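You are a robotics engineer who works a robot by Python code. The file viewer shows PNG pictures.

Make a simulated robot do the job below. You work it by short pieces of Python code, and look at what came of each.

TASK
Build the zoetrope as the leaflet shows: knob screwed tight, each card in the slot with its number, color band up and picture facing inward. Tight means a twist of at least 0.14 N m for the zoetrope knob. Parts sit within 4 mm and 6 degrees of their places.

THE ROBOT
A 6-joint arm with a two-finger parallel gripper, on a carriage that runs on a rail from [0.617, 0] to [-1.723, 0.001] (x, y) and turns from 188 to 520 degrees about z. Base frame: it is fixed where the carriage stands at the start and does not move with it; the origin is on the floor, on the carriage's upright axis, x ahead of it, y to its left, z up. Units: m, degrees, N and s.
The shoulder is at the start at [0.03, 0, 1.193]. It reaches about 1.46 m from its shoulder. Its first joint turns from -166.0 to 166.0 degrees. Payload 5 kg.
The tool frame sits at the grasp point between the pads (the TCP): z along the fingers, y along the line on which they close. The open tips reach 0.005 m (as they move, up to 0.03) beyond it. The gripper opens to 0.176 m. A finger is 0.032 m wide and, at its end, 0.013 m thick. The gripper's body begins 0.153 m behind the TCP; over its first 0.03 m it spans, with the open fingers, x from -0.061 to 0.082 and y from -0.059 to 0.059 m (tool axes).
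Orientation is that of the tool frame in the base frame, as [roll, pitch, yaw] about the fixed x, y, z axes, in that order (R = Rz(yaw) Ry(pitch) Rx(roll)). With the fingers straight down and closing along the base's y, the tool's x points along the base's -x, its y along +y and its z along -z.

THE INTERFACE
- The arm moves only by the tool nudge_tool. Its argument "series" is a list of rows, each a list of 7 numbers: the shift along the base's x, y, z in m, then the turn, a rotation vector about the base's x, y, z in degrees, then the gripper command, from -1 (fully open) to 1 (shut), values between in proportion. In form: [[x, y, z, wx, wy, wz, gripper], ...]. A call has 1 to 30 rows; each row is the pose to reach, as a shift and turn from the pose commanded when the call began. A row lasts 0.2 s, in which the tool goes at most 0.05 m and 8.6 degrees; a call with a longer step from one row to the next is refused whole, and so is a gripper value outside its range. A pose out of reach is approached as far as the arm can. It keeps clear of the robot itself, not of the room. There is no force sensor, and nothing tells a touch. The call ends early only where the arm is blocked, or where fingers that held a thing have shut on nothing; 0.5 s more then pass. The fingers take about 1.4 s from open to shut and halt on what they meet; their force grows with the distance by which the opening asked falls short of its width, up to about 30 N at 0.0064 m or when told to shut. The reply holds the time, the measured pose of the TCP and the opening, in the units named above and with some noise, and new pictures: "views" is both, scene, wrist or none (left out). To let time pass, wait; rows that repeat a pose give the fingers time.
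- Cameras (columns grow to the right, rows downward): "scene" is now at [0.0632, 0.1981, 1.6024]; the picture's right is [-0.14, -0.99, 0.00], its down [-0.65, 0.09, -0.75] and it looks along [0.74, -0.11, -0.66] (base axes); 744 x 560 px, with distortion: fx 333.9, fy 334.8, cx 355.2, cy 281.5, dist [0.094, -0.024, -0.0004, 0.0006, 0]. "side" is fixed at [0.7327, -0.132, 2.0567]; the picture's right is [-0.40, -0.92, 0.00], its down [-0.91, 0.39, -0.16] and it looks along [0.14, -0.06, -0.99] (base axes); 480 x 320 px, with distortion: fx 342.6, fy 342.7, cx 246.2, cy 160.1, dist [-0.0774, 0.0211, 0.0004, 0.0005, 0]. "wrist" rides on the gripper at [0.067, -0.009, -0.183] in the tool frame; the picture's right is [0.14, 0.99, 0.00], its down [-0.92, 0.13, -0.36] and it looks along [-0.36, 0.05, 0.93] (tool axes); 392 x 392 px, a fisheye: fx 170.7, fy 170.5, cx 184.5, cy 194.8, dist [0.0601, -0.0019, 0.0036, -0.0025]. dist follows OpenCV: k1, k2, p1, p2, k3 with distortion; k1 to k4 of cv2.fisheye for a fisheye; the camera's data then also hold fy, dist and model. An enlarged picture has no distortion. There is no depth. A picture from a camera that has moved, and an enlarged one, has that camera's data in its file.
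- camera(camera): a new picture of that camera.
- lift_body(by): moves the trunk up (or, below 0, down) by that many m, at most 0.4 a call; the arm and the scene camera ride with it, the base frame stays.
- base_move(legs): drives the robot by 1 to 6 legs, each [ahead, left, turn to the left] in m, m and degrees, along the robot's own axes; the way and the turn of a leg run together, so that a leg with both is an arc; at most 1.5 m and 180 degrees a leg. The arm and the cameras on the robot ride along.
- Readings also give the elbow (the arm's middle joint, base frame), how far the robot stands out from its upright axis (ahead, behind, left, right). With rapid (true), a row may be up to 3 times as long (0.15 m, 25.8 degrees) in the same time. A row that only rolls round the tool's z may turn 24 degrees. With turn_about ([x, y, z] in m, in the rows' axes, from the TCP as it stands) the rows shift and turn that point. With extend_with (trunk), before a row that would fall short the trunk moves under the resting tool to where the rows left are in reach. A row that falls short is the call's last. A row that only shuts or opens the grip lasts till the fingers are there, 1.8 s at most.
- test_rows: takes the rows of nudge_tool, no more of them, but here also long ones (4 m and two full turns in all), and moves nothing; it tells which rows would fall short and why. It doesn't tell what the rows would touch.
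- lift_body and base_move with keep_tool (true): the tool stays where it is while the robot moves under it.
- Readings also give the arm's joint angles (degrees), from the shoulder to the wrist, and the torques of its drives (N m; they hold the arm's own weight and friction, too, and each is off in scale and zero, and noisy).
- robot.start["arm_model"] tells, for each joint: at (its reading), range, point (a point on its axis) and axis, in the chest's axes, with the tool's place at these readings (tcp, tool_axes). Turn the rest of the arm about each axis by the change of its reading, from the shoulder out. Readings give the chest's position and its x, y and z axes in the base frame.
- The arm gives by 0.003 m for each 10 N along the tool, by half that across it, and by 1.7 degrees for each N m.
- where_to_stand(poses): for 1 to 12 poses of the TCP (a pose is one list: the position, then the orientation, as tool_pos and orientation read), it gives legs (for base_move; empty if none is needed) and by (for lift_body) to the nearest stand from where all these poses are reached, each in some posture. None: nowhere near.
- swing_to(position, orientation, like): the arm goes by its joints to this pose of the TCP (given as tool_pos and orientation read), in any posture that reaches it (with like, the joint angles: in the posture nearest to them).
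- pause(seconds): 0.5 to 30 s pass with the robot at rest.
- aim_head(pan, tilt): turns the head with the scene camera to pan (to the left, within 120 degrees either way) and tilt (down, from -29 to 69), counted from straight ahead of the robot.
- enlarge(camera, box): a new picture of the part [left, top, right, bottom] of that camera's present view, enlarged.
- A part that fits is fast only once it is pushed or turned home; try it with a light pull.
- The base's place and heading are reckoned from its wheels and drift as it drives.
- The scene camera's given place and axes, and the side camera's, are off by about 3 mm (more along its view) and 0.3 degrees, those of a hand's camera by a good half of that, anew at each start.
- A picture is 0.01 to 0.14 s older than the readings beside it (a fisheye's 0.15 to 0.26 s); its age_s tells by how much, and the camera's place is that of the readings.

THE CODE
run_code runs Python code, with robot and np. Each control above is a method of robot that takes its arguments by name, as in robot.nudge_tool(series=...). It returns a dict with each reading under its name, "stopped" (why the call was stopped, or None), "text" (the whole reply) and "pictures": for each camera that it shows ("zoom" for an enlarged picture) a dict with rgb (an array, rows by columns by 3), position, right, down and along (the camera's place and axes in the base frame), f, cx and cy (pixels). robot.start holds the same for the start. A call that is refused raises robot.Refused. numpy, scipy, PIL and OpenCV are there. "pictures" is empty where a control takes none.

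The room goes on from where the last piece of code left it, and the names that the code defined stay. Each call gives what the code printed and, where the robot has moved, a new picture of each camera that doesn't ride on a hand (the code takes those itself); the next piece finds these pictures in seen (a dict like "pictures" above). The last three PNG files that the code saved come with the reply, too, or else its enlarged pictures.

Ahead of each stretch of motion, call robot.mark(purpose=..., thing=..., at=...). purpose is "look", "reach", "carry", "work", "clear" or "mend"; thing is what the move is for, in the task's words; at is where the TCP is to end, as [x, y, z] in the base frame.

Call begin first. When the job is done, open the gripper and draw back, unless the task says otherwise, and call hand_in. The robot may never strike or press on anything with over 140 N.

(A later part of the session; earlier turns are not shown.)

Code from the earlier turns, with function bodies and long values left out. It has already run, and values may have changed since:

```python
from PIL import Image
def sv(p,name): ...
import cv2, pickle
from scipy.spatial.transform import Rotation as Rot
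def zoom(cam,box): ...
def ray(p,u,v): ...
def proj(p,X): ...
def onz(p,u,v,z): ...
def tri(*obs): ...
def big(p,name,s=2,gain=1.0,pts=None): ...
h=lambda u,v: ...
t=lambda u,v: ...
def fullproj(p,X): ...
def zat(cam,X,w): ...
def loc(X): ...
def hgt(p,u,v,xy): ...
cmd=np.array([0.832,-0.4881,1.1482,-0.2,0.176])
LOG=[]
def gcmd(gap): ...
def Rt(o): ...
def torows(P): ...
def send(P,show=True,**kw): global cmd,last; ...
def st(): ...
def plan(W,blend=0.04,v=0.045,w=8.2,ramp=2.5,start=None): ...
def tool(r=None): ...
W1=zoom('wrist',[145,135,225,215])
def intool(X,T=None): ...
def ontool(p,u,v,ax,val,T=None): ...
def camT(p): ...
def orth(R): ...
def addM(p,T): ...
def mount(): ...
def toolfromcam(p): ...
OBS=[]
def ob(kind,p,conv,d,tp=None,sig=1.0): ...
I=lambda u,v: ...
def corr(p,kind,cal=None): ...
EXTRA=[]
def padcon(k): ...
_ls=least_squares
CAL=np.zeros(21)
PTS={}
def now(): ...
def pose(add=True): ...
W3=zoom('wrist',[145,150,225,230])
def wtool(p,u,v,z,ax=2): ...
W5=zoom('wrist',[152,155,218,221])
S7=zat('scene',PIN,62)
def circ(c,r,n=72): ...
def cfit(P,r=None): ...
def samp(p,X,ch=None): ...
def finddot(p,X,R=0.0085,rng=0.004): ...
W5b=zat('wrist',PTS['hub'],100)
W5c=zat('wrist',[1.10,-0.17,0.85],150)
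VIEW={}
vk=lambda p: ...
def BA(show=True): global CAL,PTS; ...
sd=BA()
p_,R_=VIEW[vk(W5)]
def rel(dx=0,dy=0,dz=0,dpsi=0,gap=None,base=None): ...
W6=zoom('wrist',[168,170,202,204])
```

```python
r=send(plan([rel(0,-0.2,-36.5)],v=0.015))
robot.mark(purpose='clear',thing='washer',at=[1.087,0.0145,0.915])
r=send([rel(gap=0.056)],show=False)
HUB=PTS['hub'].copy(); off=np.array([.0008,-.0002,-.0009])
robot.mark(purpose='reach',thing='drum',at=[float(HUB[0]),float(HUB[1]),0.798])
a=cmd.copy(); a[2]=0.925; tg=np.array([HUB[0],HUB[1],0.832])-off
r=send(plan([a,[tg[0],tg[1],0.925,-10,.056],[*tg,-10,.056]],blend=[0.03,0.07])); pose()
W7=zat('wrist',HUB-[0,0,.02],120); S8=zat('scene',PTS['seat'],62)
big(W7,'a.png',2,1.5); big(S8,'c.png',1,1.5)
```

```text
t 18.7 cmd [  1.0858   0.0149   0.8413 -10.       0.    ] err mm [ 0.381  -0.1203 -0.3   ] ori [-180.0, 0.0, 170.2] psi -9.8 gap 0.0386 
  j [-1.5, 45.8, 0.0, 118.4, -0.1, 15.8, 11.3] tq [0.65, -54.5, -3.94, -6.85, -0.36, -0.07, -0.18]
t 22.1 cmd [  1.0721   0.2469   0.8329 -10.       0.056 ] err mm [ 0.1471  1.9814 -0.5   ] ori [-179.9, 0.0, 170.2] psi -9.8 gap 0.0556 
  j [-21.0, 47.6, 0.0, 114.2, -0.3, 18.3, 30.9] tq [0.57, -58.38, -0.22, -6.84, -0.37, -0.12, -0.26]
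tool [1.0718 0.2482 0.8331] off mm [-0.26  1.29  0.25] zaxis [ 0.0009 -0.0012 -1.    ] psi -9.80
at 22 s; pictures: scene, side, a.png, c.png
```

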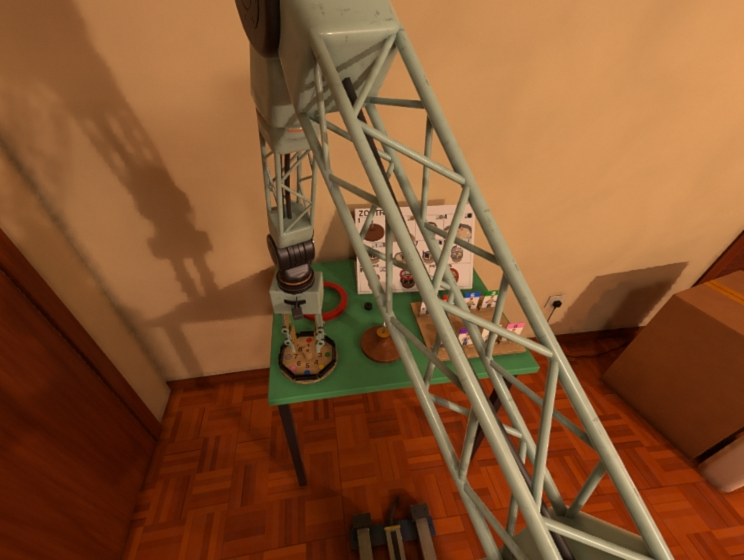

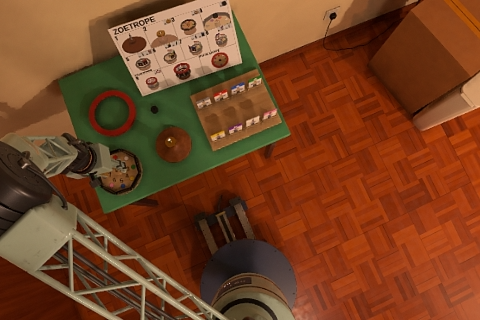

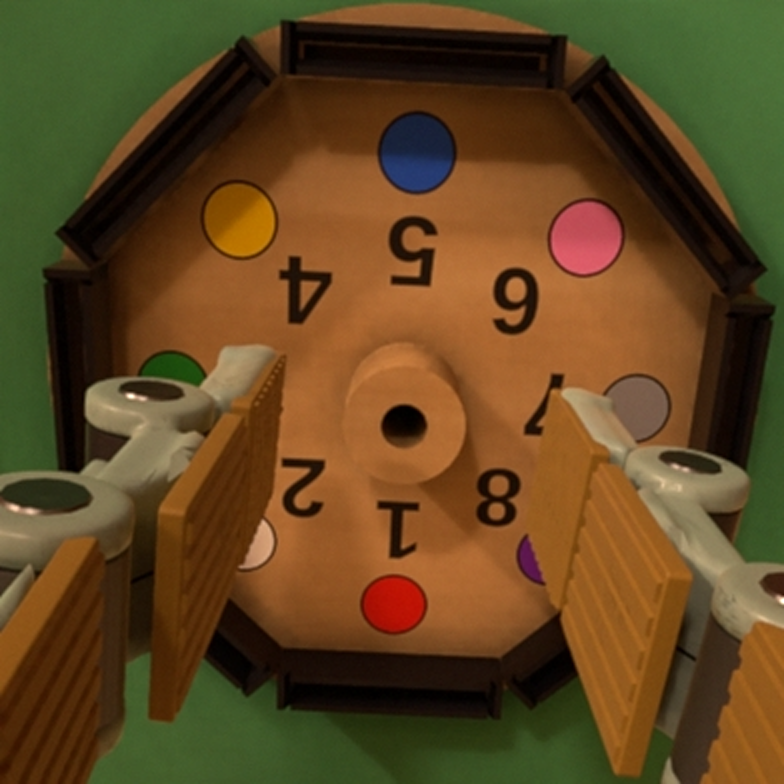

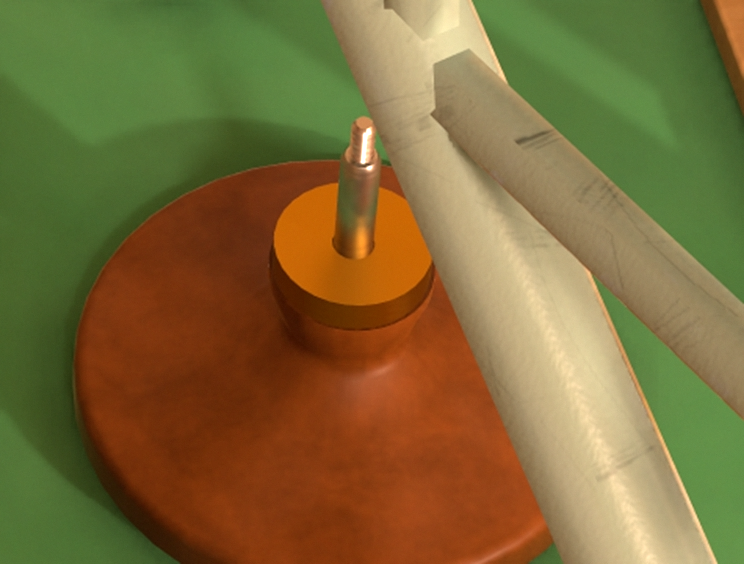

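```python
print('pin pred',proj(corr(S8,'s'),PTS['pin']))
ob('w',W7,h,{'d5':(417.5,152.5),'d6':(586,237.5),'d4':(239.5,219.5),'d1':(393.5,604),'hub':(404.5,426.5),'d7':(635.5,407.5)},sig=.5)
W7b=zat('wrist',PTS['pin'],60); W7c=zat('wrist',[0.996,0.253,.775],50)
big(W7b,'a.png',2,1.5); big(W7c,'b.png',3,4)
sd=BA(); p_,R_=VIEW[vk(W7)]; print((p_-cmd[:3])*1000,PTS['hub'],PTS['pin'])
```

```text
pin pred [[365.1057 122.903 ]]
w [-0.13 -0.11 -0.03] [-1.4  0.2  0.3] +- [0.1  0.1  0.11] [0.4 0.9 1.9]
s [-0.07  0.04 -0.09] [ 2.5  1.7 -3.9] +- [0.05 0.1  0.09] [1.7 1.7 1.8]
d [-0.05  0.17 -0.15] [ 0.7 -0.2 -1.3] +- [0.11 0.11 0.12] [2.3 2.4 2.4]
view [ 1.0097 -0.0277  0.8587] z [ 0.0024 -0.0033 -1.    ] [0.06 0.03 0.06] [-1.2  0.6  0.4]
view [ 0.9935 -0.0596  0.8108] z [ 0.0056  0.0011 -1.    ] [-0.  0. -0.] [-0.3 -0.3 -0.1]
view [1.0868 0.013  0.8999] z [ 0.0024 -0.0013 -1.    ] [-0.06 -0.03 -0.04] [1.1 0.4 0.9]
view [1.0725 0.2478 0.8319] z [ 0.0013 -0.0015 -1.    ] [-0.01 -0.02 -0.03] [ 0.7 -0.4 -1.2]
rms 0.4806664000366981 []
[ 0.4155  0.8537 -0.9765] [1.0724 0.2468 0.7922] [1.0866 0.0147 0.8636]
at 22 s; pictures: a.png, b.png
```

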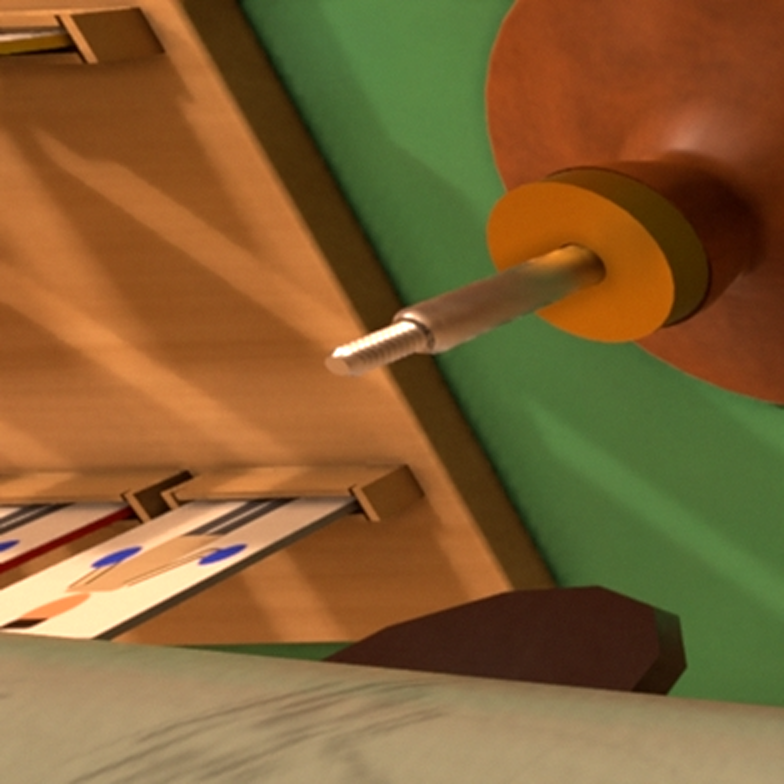

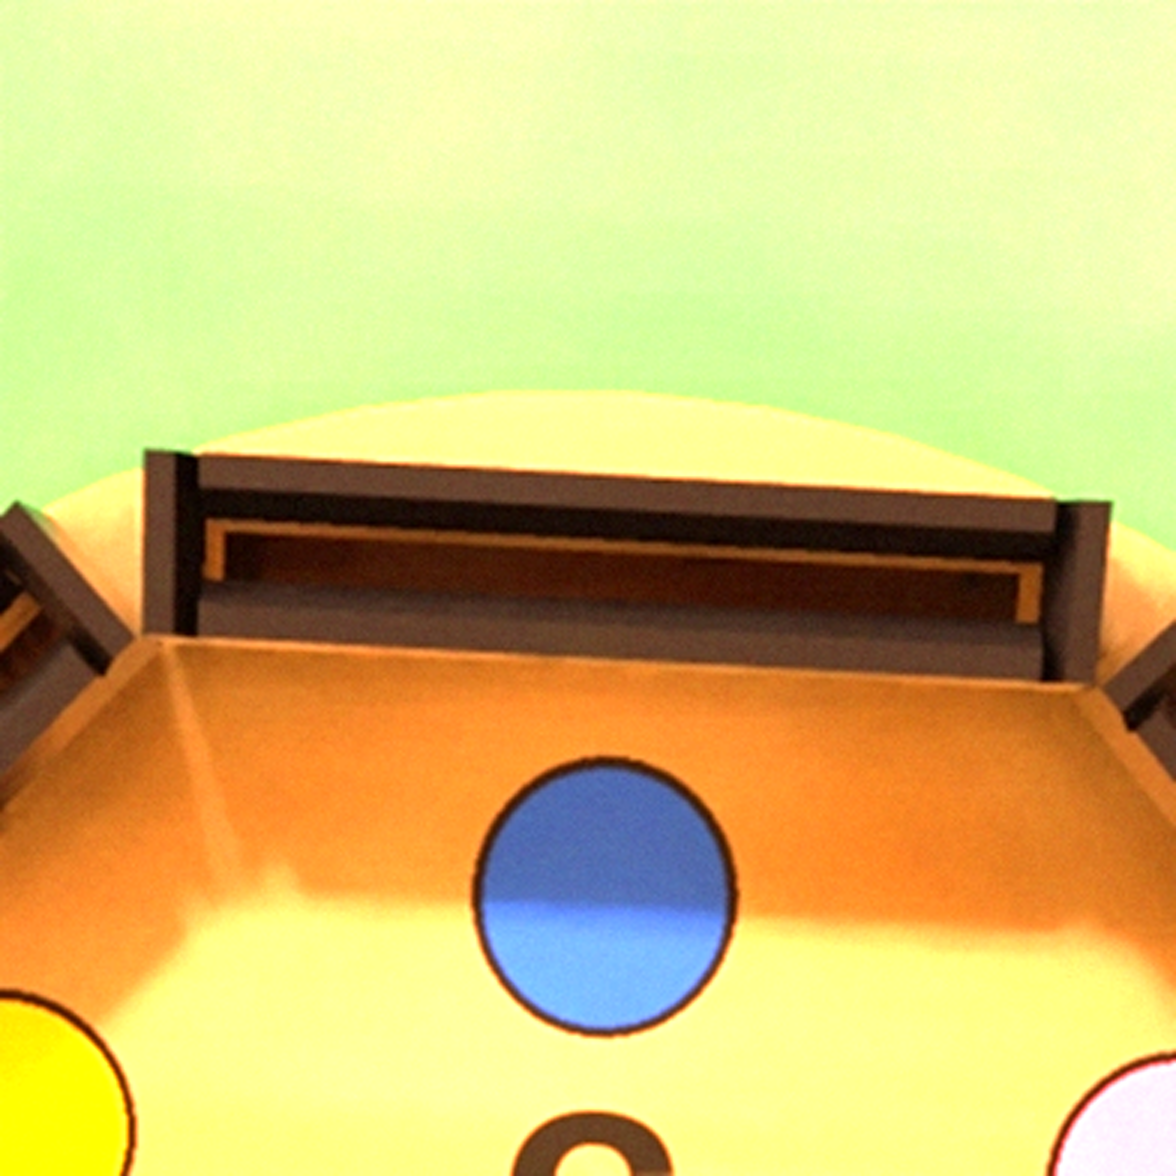

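```python
ob('w',W7b,h,{'pin':(336,366)},sig=.8)
P=plan([rel(0,-0.5,-33.2,gap=0.044)],v=0.02); g=P[-1].copy(); g[4]=0
r=send(P+[g]); pose()
W8=zoom('wrist',[120,115,250,245]); S9=zat('scene',HUB,80)
big(W8,'a.png',2,1.5); big(S9,'c.png',1,1.5)
```

```text
t 24.1 cmd [  1.0721   0.2464   0.7997 -10.       0.    ] err mm [ 0.2471 -0.8186 -1.8   ] ori [-179.9, 0.0, 170.2] psi -9.8 gap 0.0279 
  j [-20.9, 50.4, 0.0, 114.0, -0.1, 15.7, 30.6] tq [-2.75, -58.2, -1.44, -5.69, -0.31, -0.04, -0.52]
tool [1.0716 0.2454 0.7979] off mm [-0.42 -1.02 -1.78] zaxis [-0.0023 -0.0023 -1.    ] psi -9.81
at 24 s; pictures: scene, side, a.png, c.png
```

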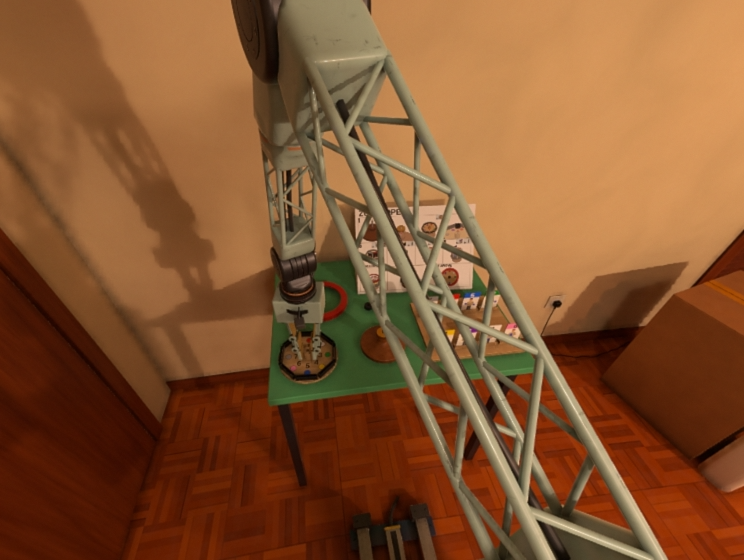

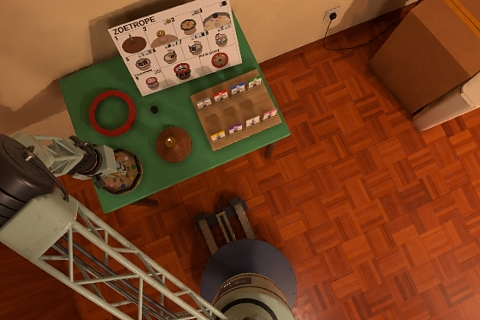

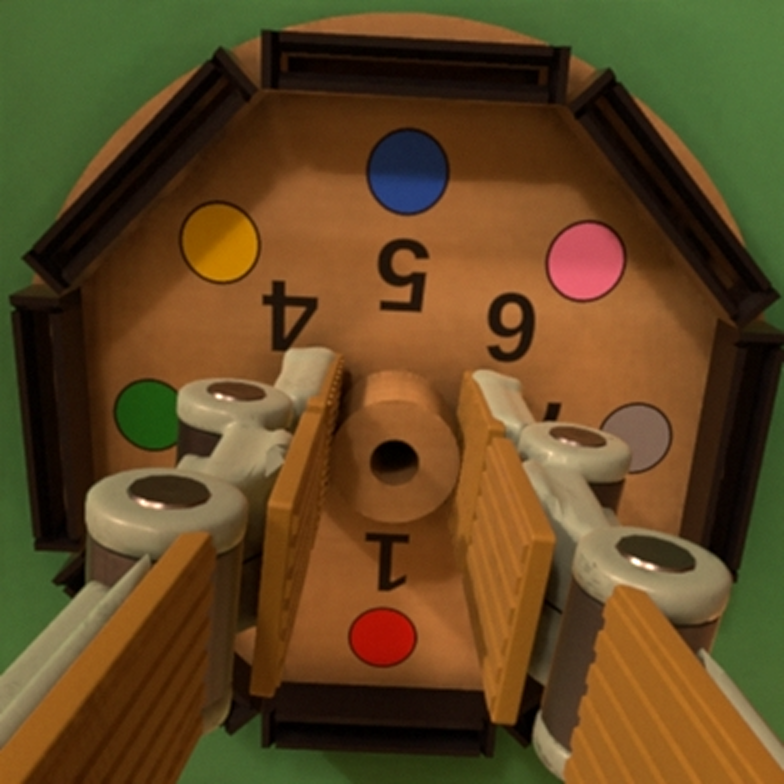

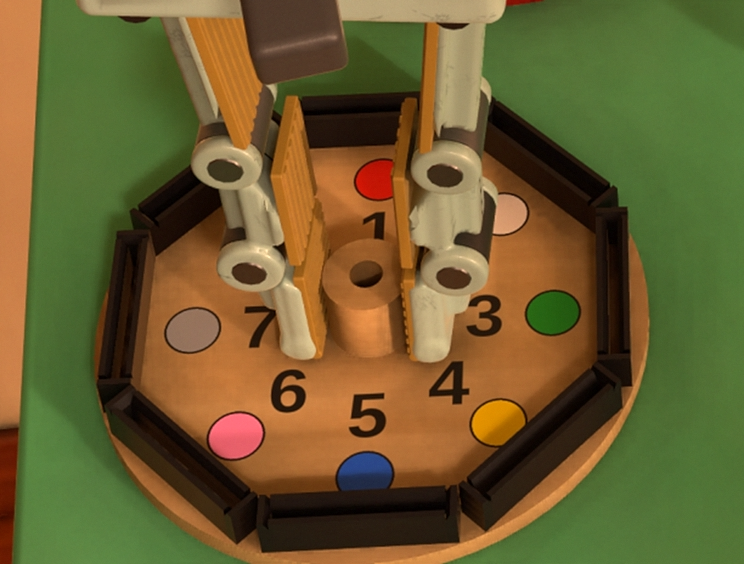

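```python
hb=wtool(W8,*h(394.5,462),.0063); print(hb)
PIN=PTS['pin'].copy(); off=np.array([.0005,0,-.001])
robot.mark(purpose='carry',thing='drum',at=[float(PIN[0]),float(PIN[1]),0.856])
tg=np.array([PIN[0]+hb[0]/1000,PIN[1]-hb[1]/1000,0.907])-off
a=cmd.copy(); a[2]=0.935
r=send(plan([a,[tg[0],tg[1],0.935,-5,0],[*tg,-5,0]],blend=[0.06,0.028],v=0.04,ramp=3)); pose()
W9=zoom('wrist',[120,115,250,245]); S10=zat('scene',PIN,90); W9c=zat('wrist',[1.10,-0.17,0.85],150)
big(W9,'a.png',2,1.5); big(S10,'c.png',2,1.5); big(W9c,'b.png',3,1.5)
```

```text
[-1.0372 -0.0525  6.3   ]
t 27.1 cmd [ 1.085   0.0147  0.908  -5.      0.    ] err mm [-0.1448 -0.3274 -0.8   ] ori [-179.9, -0.1, 175.0] psi -5.0 gap 0.0279 
  j [-1.6, 40.2, 0.0, 118.2, -0.3, 21.7, 6.7] tq [1.04, -54.14, -3.22, -8.98, -0.35, 0.03, -0.11]
tool [1.0865 0.015  0.9059] off mm [ 1.48  0.29 -2.12] zaxis [-0.0004 -0.0019 -1.    ] psi -4.98
at 27 s; pictures: scene, side, a.png, c.png, b.png
```

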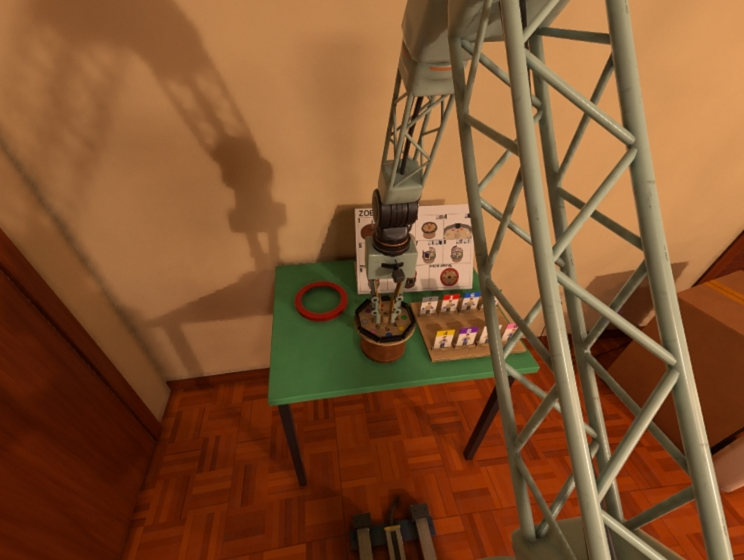

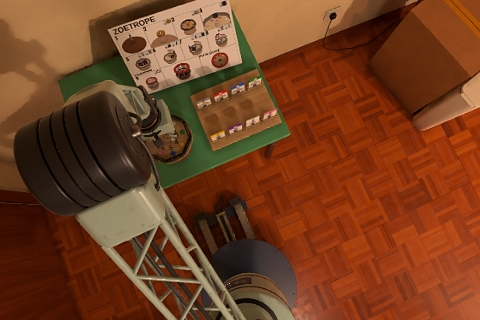

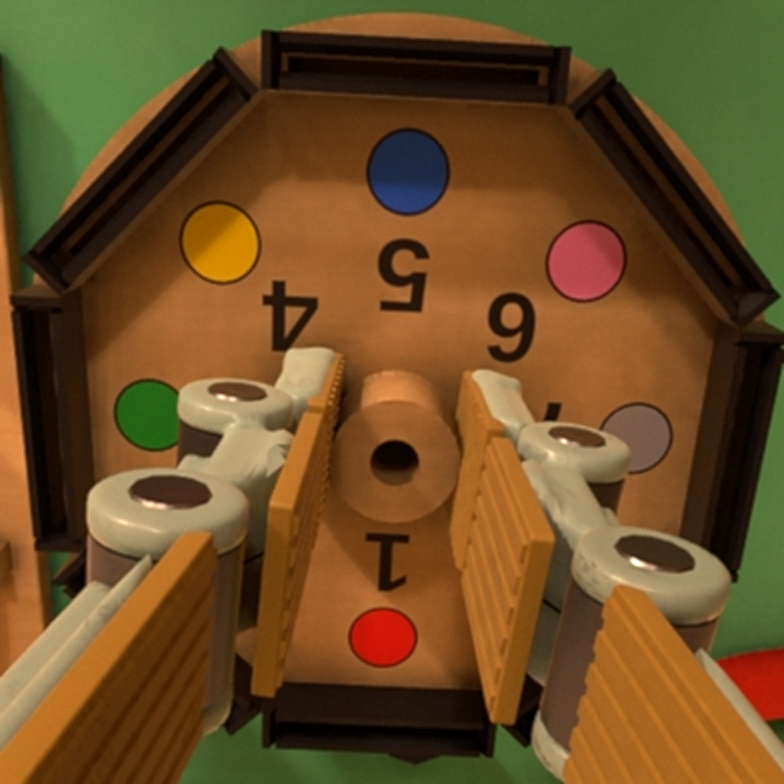

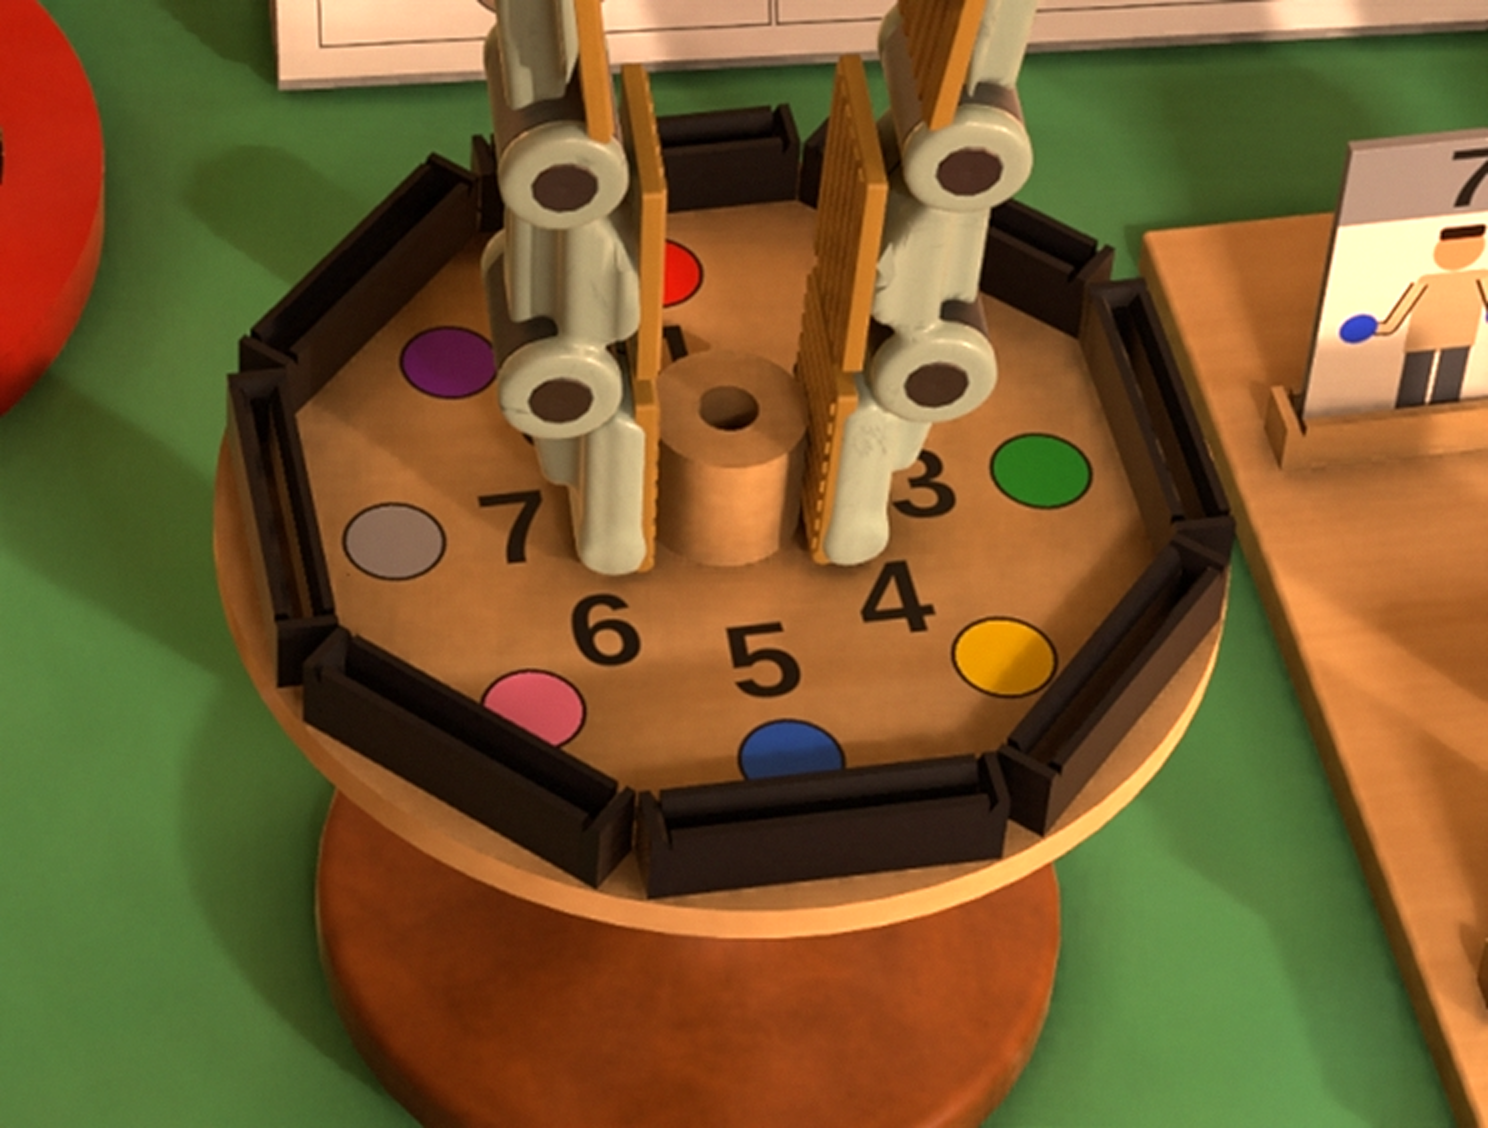

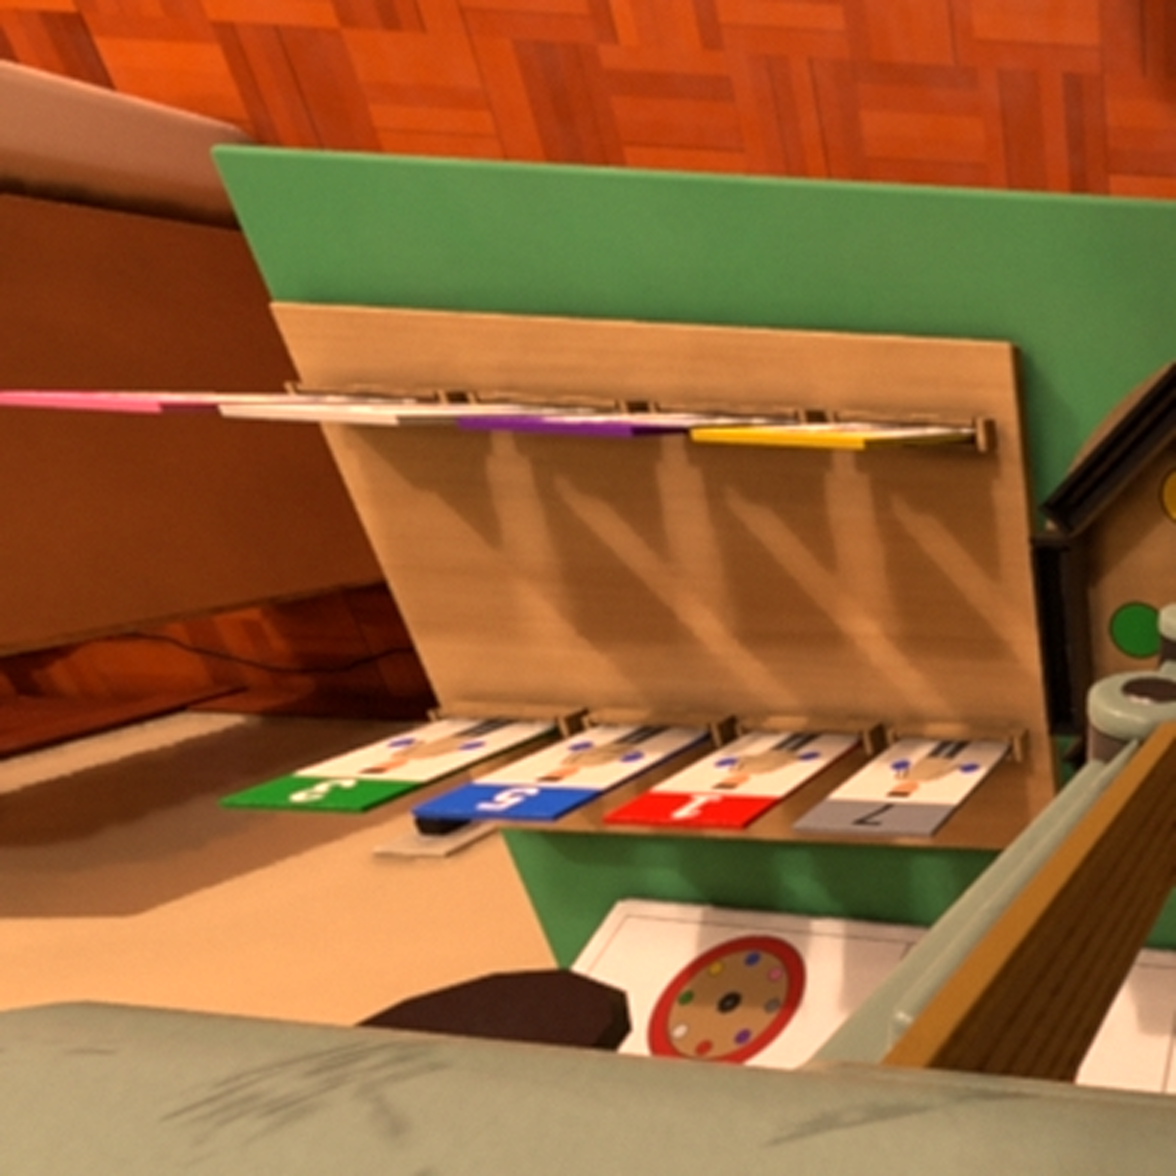

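```python
ob('w',W9c,t,{'4L':(863,448),'4R':(692,440),'8L':(631,436),'8R':(459,428),'2L':(398,425),'2R':(221,416),'6L':(160,413),'rFL':(1011,343),'7L':(935,835),'7R':(793,830),'1L':(745,828),'1R':(604,823),'5L':(555,820),'5R':(412,816),'3L':(362,813),'3R':(219,808)},sig=.7)
ob('w',W9,h,{'Th':(394.5,462),'T5':(408,171.5),'T4':(220,242),'T6':(586,261),'T7':(635,437.5),'T1':(383,636.5),'T3':(151,414.5)},tp=W9,sig=.5)
ob('s',S10,h,{'Th':(728.5,408.5),'T7':(394,541.5),'T3':(1041,470.5),'T4':(1004,657),'T6':(533.5,710),'T5':(791.5,761)},tp=W9)
ob('s',S10,h,{'rBL':(1144,232),'7L':(1349,142)})
sd=BA(); p_,R_=VIEW[vk(W9)]; print('off',(p_-cmd[:3])*1000)
print('hub-pin',(p_+R_@PTS['Th']-PTS['pin'])*1000,'plate',(p_+R_@(PTS['T3']+PTS['T7'])/2-PTS['pin'])*1000,[ (p_+R_@PTS[k])[2].round(4) for k in ['T3','T4','T5','T6','T7']])
```

```text
code25:32: RuntimeWarning: invalid value encountered in sqrt
  CAL=s.x[:21]; PTS=dict(zip(names,s.x[n0:].reshape(-1,3))); sd=np.sqrt(np.diag(np.linalg.inv(s.jac.T@s.jac))); V=s.x[21:n0].reshape(-1,6)
w [-0.15 -0.06  0.02] [-1.7 -0.   0.4] +- [0.09 0.09 0.11] [0.4 0.8 1.9]
s [-0.1   0.02 -0.09] [ 3.1  1.2 -3.7] +- [0.05 0.1  0.09] [1.6 1.7 1.8]
d [-0.06  0.16 -0.17] [ 0.8 -0.4 -1.1] +- [0.11 0.11 0.12] [2.3 2.4 2.4]
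view [ 1.0098 -0.0278  0.859 ] z [ 0.0023 -0.0039 -1.    ] [0.01 0.03 0.1 ] [-1.   0.6  0.5]
view [ 0.9935 -0.0596  0.811 ] z [ 0.0056  0.0013 -1.    ] [-0.  0. -0.] [-0.2 -0.2 -0.1]
view [1.0869 0.0129 0.9001] z [ 0.0021 -0.0021 -1.    ] [-0.11 -0.01  0.  ] [1.3 0.3 1. ]
view [1.0725 0.2476 0.8319] z [ 0.0012 -0.001  -1.    ] [ 0.01 -0.01  0.  ] [ 0.8 -0.6 -1.4]
view [1.0859 0.0153 0.9058] z [ 0.0006 -0.0002 -1.    ] [ 0.1  -0.06 -0.12] [-0.7  0.3 -0.1]
rms 0.47120614001499134 []
off [ 0.8178  0.5866 -2.2185]
hub-pin [-0.2913  0.5858 37.3043] plate [-0.6105  0.6529 12.7874] [np.float64(0.8765), np.float64(0.8765), np.float64(0.8763), np.float64(0.8764), np.float64(0.8763)]
at 27 s; pictures: none, as the robot has not moved
```

```python
OBS[:]=[o for o in OBS if o[2]!='T1']
c0_=cmd.copy()
r=send([rel(.5,-.3,z) for z in (-2,-6,-11,-15,-18,-21,-24)]); pose()
W10=zoom('wrist',[120,115,250,245]); S11=zat('scene',PIN,90)
print(hgt(corr(S11,'s'),*h(728.5,408.5),PIN))
big(W10,'a.png',2,1.5); big(S11,'c.png',1,1.5,proj(corr(S11,'s'),PTS['pin']+[0,0,.0133]))
```

```text
t 28.8 cmd [ 1.0855  0.0144  0.884  -5.      0.    ] err mm [ 1.3552 -0.5274 -0.9   ] ori [180.0, -0.2, 174.9] psi -5.1 gap 0.0279 
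  j [-1.5, 42.2, 0.0, 118.3, 0.0, 19.7, 6.3] tq [0.67, -57.27, -3.53, -9.09, 0.1, 0.25, -0.84]
tool [1.0865 0.0152 0.8836] off mm [ 0.94  0.78 -0.39] zaxis [-0.0026  0.0028 -1.    ] psi -5.12
[1.0867 0.0151 0.9007]
at 29 s; pictures: scene, side, a.png, c.png
```

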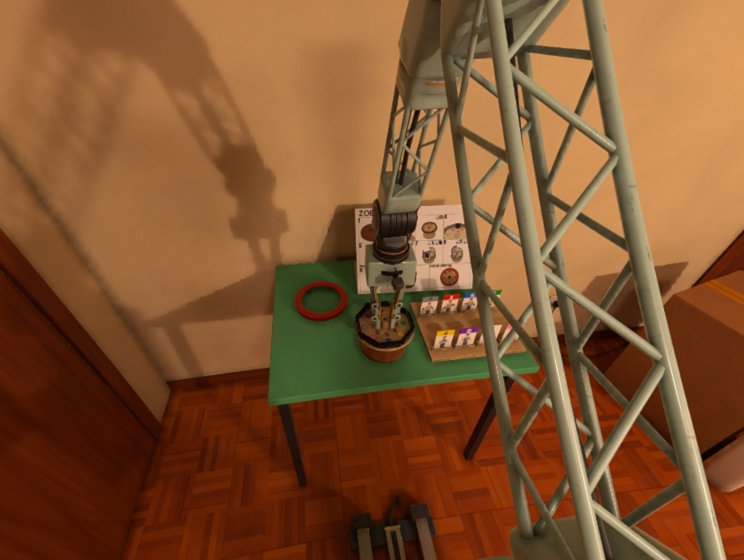

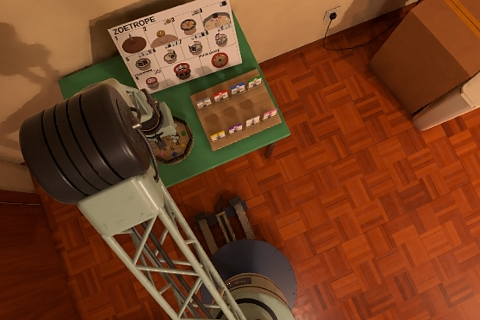

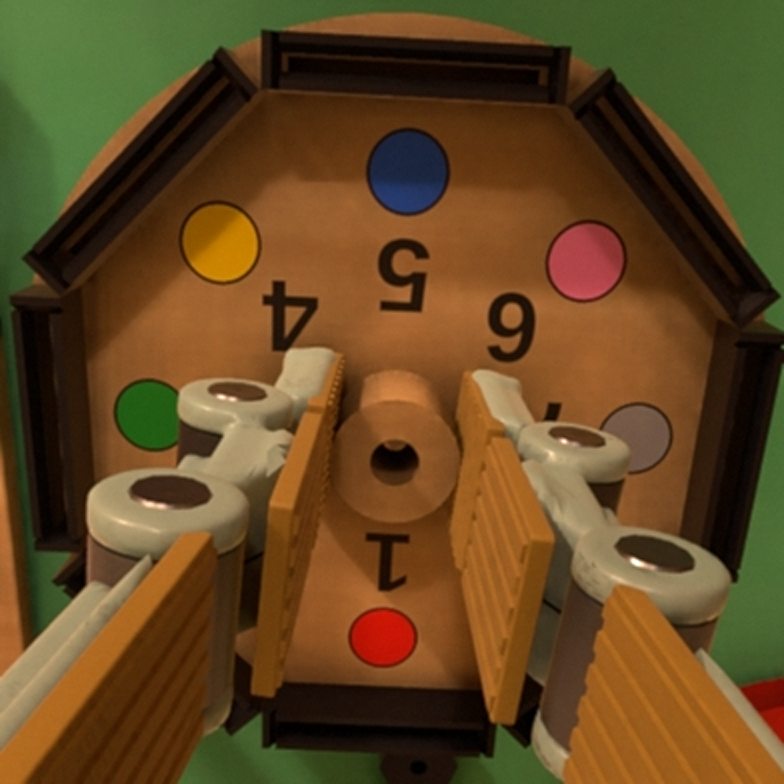

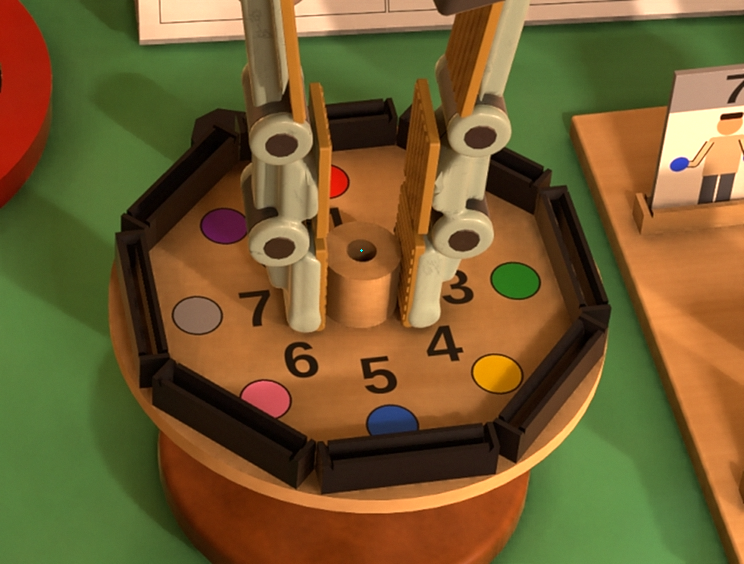

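```python
r=send(plan([rel(0,0,-28.2)],v=0.012))
robot.mark(purpose='clear',thing='drum',at=[1.087,0.0145,0.91])
r=send([rel(gap=0.046)],show=False)
KN=PTS['knob'].copy(); off=np.array([.0006,0,-.001])
robot.mark(purpose='reach',thing='knob',at=[float(KN[0]),float(KN[1]),0.793])
a=cmd.copy(); a[2]=0.925; tg=np.array([KN[0],KN[1],0.820])-off
r=send(plan([a,[tg[0],tg[1],0.925,70.5,.046],[*tg,70.5,.046]],blend=[0.03,0.045])); pose()
W11=zoom('wrist',[152,150,218,216]); S12=zat('scene',PIN-[0,0,.02],90)
big(W11,'a.png',2,2.5); big(S12,'c.png',1,1.5)
```

```text
t 30.0 cmd [ 1.0855  0.0144  0.8558 -5.      0.    ] err mm [ 1.1552 -0.8274  1.    ] ori [-179.9, -0.1, 174.9] psi -5.1 gap 0.0279 
  j [-1.5, 44.4, 0.0, 118.3, -0.2, 17.3, 6.6] tq [-0.22, -51.28, -2.31, -5.11, -0.25, -0.43, -0.29]
t 34.3 cmd [ 1.245   0.0322  0.821  70.5     0.046 ] err mm [ 1.2069 -0.2069  0.1   ] ori [-179.9, 0.0, -109.4] psi 70.6 gap 0.0461 
  j [-2.5, 54.2, 0.0, 95.5, -0.1, 30.3, -68.1] tq [1.56, -65.5, -2.76, -12.01, -0.14, 0.08, -0.28]
tool [1.2468 0.0329 0.82  ] off mm [ 1.84  0.67 -1.04] zaxis [ 0.0007 -0.0016 -1.    ] psi 70.62
at 34 s; pictures: scene, side, a.png, c.png
```

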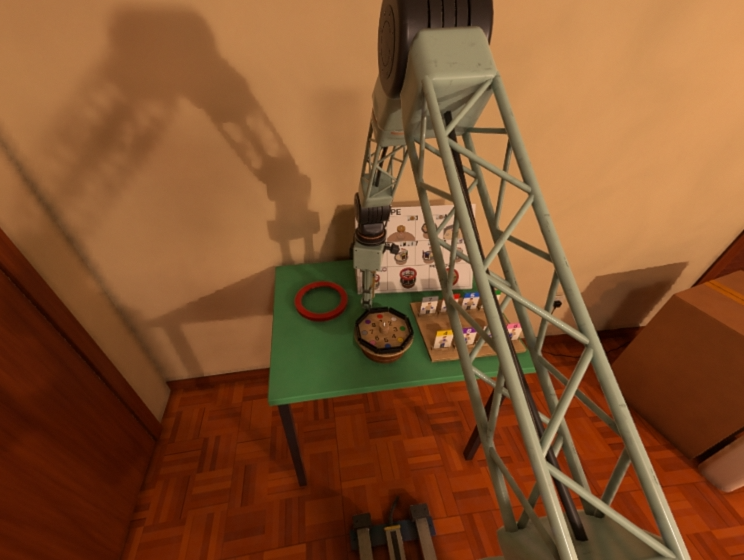

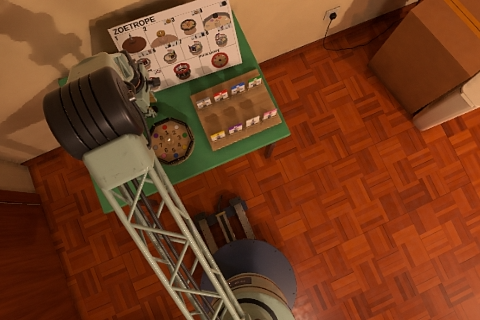

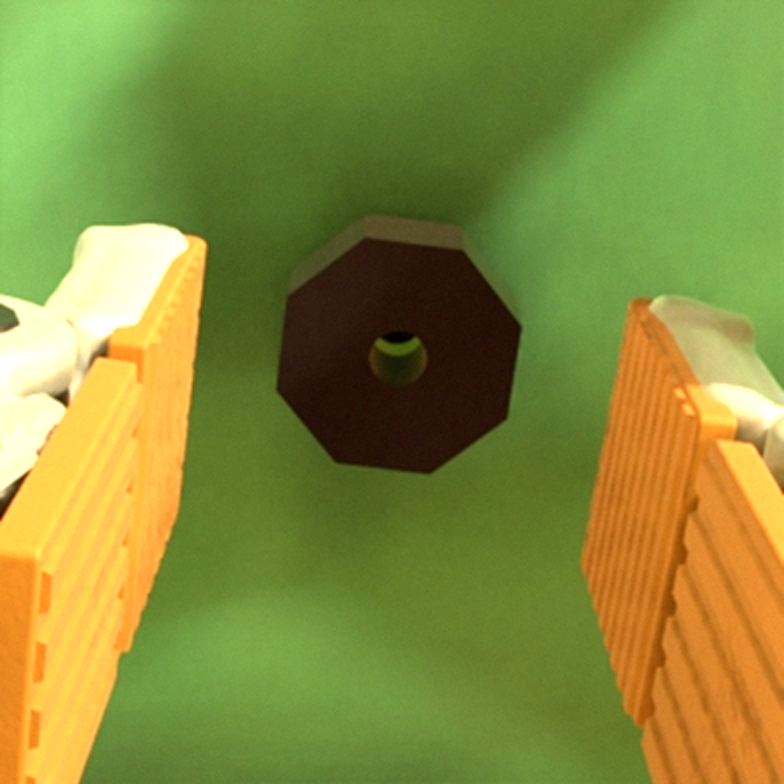

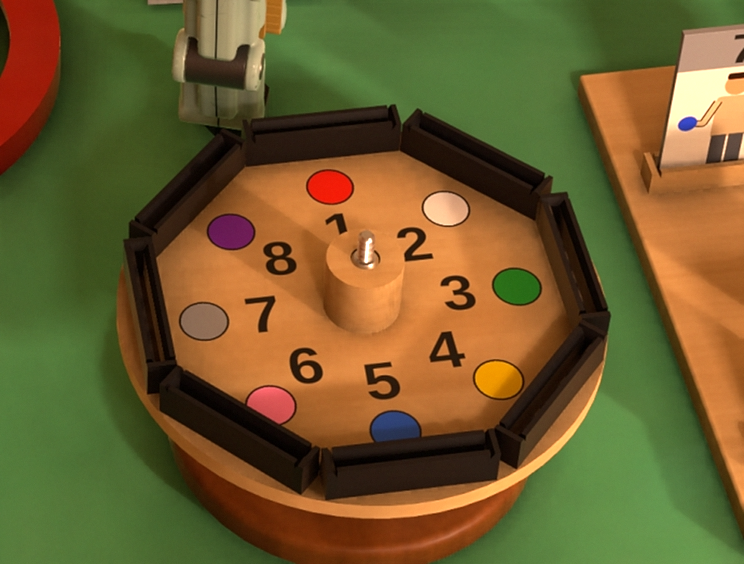

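```python
W11b=zat('wrist',PIN,120); S12b=zat('scene',PIN,40)
kv=np.array([wtool(W11,*h(*uv),.0415) for uv in [(366,237),(464,250),(521,326),(508,418),(430,474),(335,462),(277,388),(288,296)]]); kc=kv.mean(0)
print(kc,np.linalg.norm(kv-kc,axis=1),np.degrees(np.arctan2(*(kv-kc)[:,[1,0]].T))%45)
print('octagon bottom',wtool(W11,*h(367,214),kv[0][0]/1000,ax=0))
print(proj(corr(S12b,'s'),PTS['pin']))
big(W11b,'a.png',3,1.5); big(S12b,'b.png',1,1.5)
```

```text
[ 1.7148 -0.0644 41.5   ] [14.9937 15.0126 14.906  15.0997 15.0921 15.1381 14.9466 14.9742] [22.3739 22.2887 21.9742 21.768  22.3673 22.4624 22.6308 22.1523]
octagon bottom [15.5546 -5.8341 53.9816]
[[345.1337 268.6729]]
at 34 s; pictures: a.png, b.png
```

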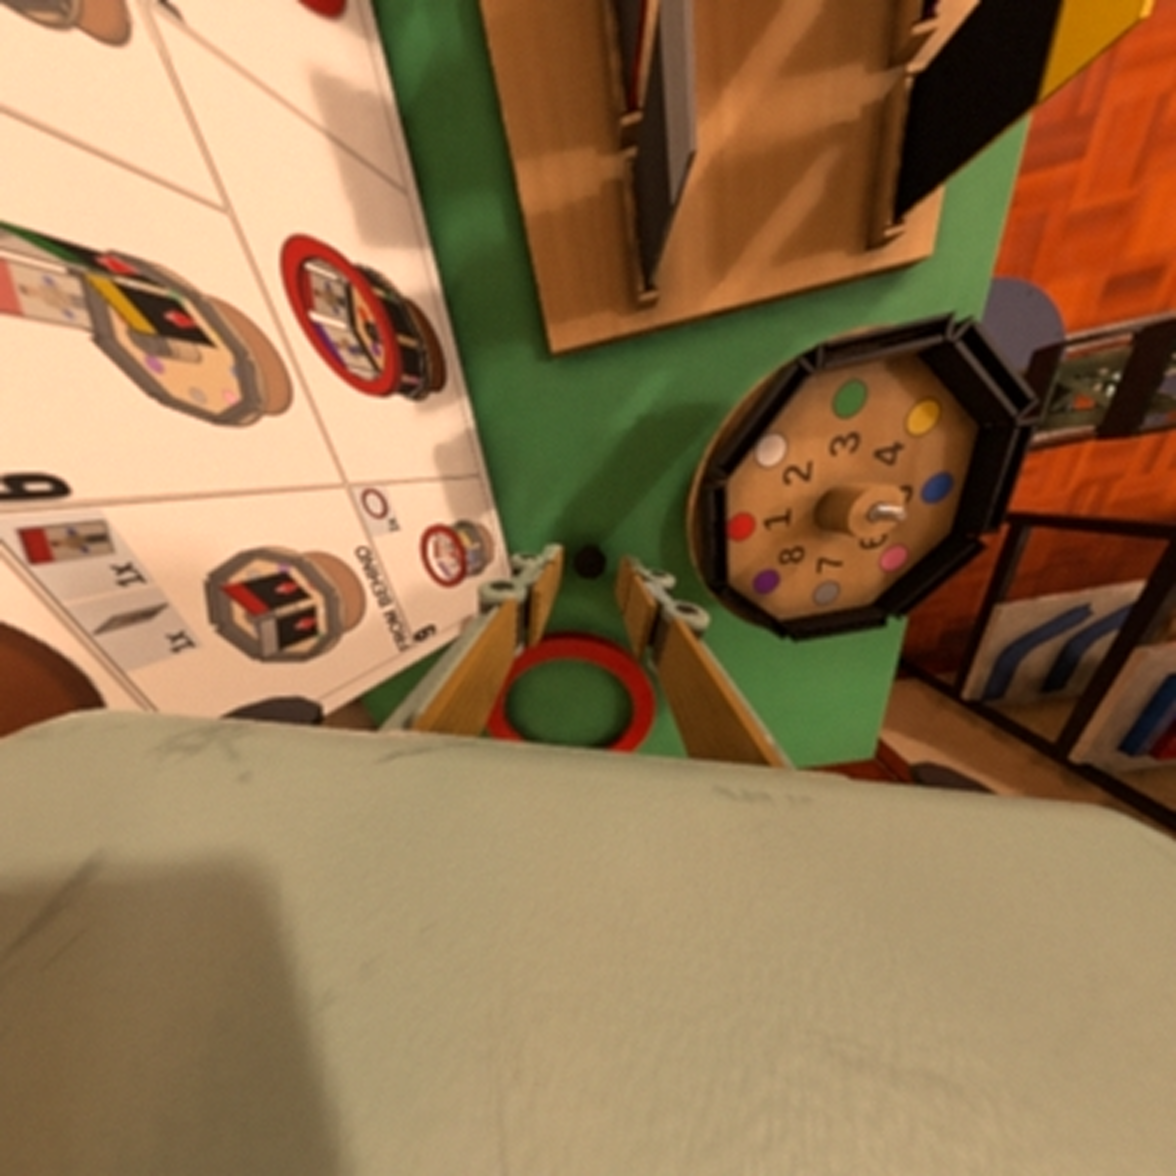

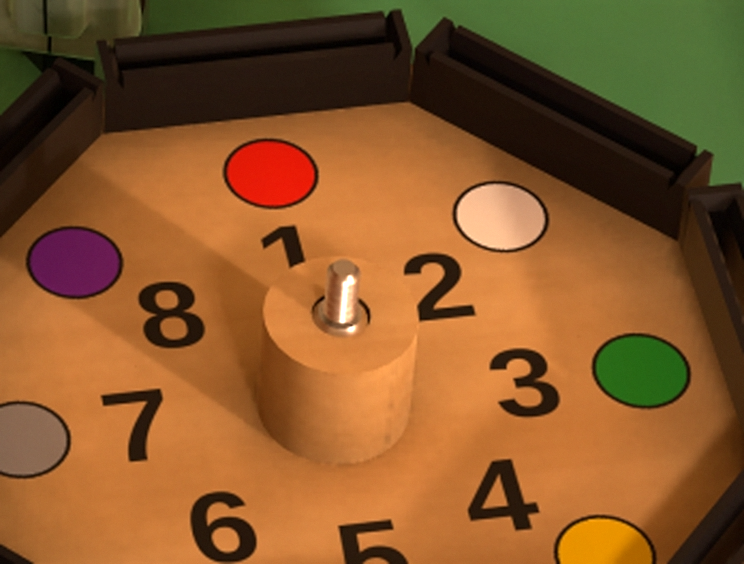

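```python
W11c=zat('wrist',PIN-[0,0,.02],60)
r=send(plan([rel(-.6,-1.0,-26.5,gap=0.040)],v=0.015)); pose()
W12=zoom('wrist',[160,163,210,213])
def knobfit(p,z):
    # centre of octagon from its side edges, on the tool plane z
    T=toolfromcam(p); q=corr(p,'w'); g=np.arange(-.022,.022,.0001); G=np.stack(np.meshgrid(g,g,[z],indexing='ij'),-1)[:,:,0]
    im=np.nan_to_num(samp(q,T[0]+G@T[1].T)); return im
im=knobfit(W12,.015); im=np.clip(im*3,0,255).astype(np.uint8); im=cv2.resize(im,None,fx=2,fy=2); cv2.circle(im,(441,441),66,(0,255,255),1); cv2.drawMarker(im,(441,441),(0,255,255)); Image.fromarray(im).save('a.png'); big(W11c,'b.png',2,1.5)
```

```text
t 35.5 cmd [ 1.2444  0.0312  0.7945 70.5     0.04  ] err mm [ 0.9069 -0.3069 -0.6   ] ori [-180.0, -0.1, -109.4] psi 70.6 gap 0.0392 
  j [-2.4, 56.1, 0.0, 95.4, -0.1, 28.7, -68.2] tq [0.27, -66.5, -1.47, -10.3, -0.34, -0.13, -0.12]
tool [1.2455 0.0309 0.794 ] off mm [ 1.12 -0.35 -0.53] zaxis [-0.0019  0.0005 -1.    ] psi 70.47
at 35 s; pictures: scene, side, a.png, b.png
```

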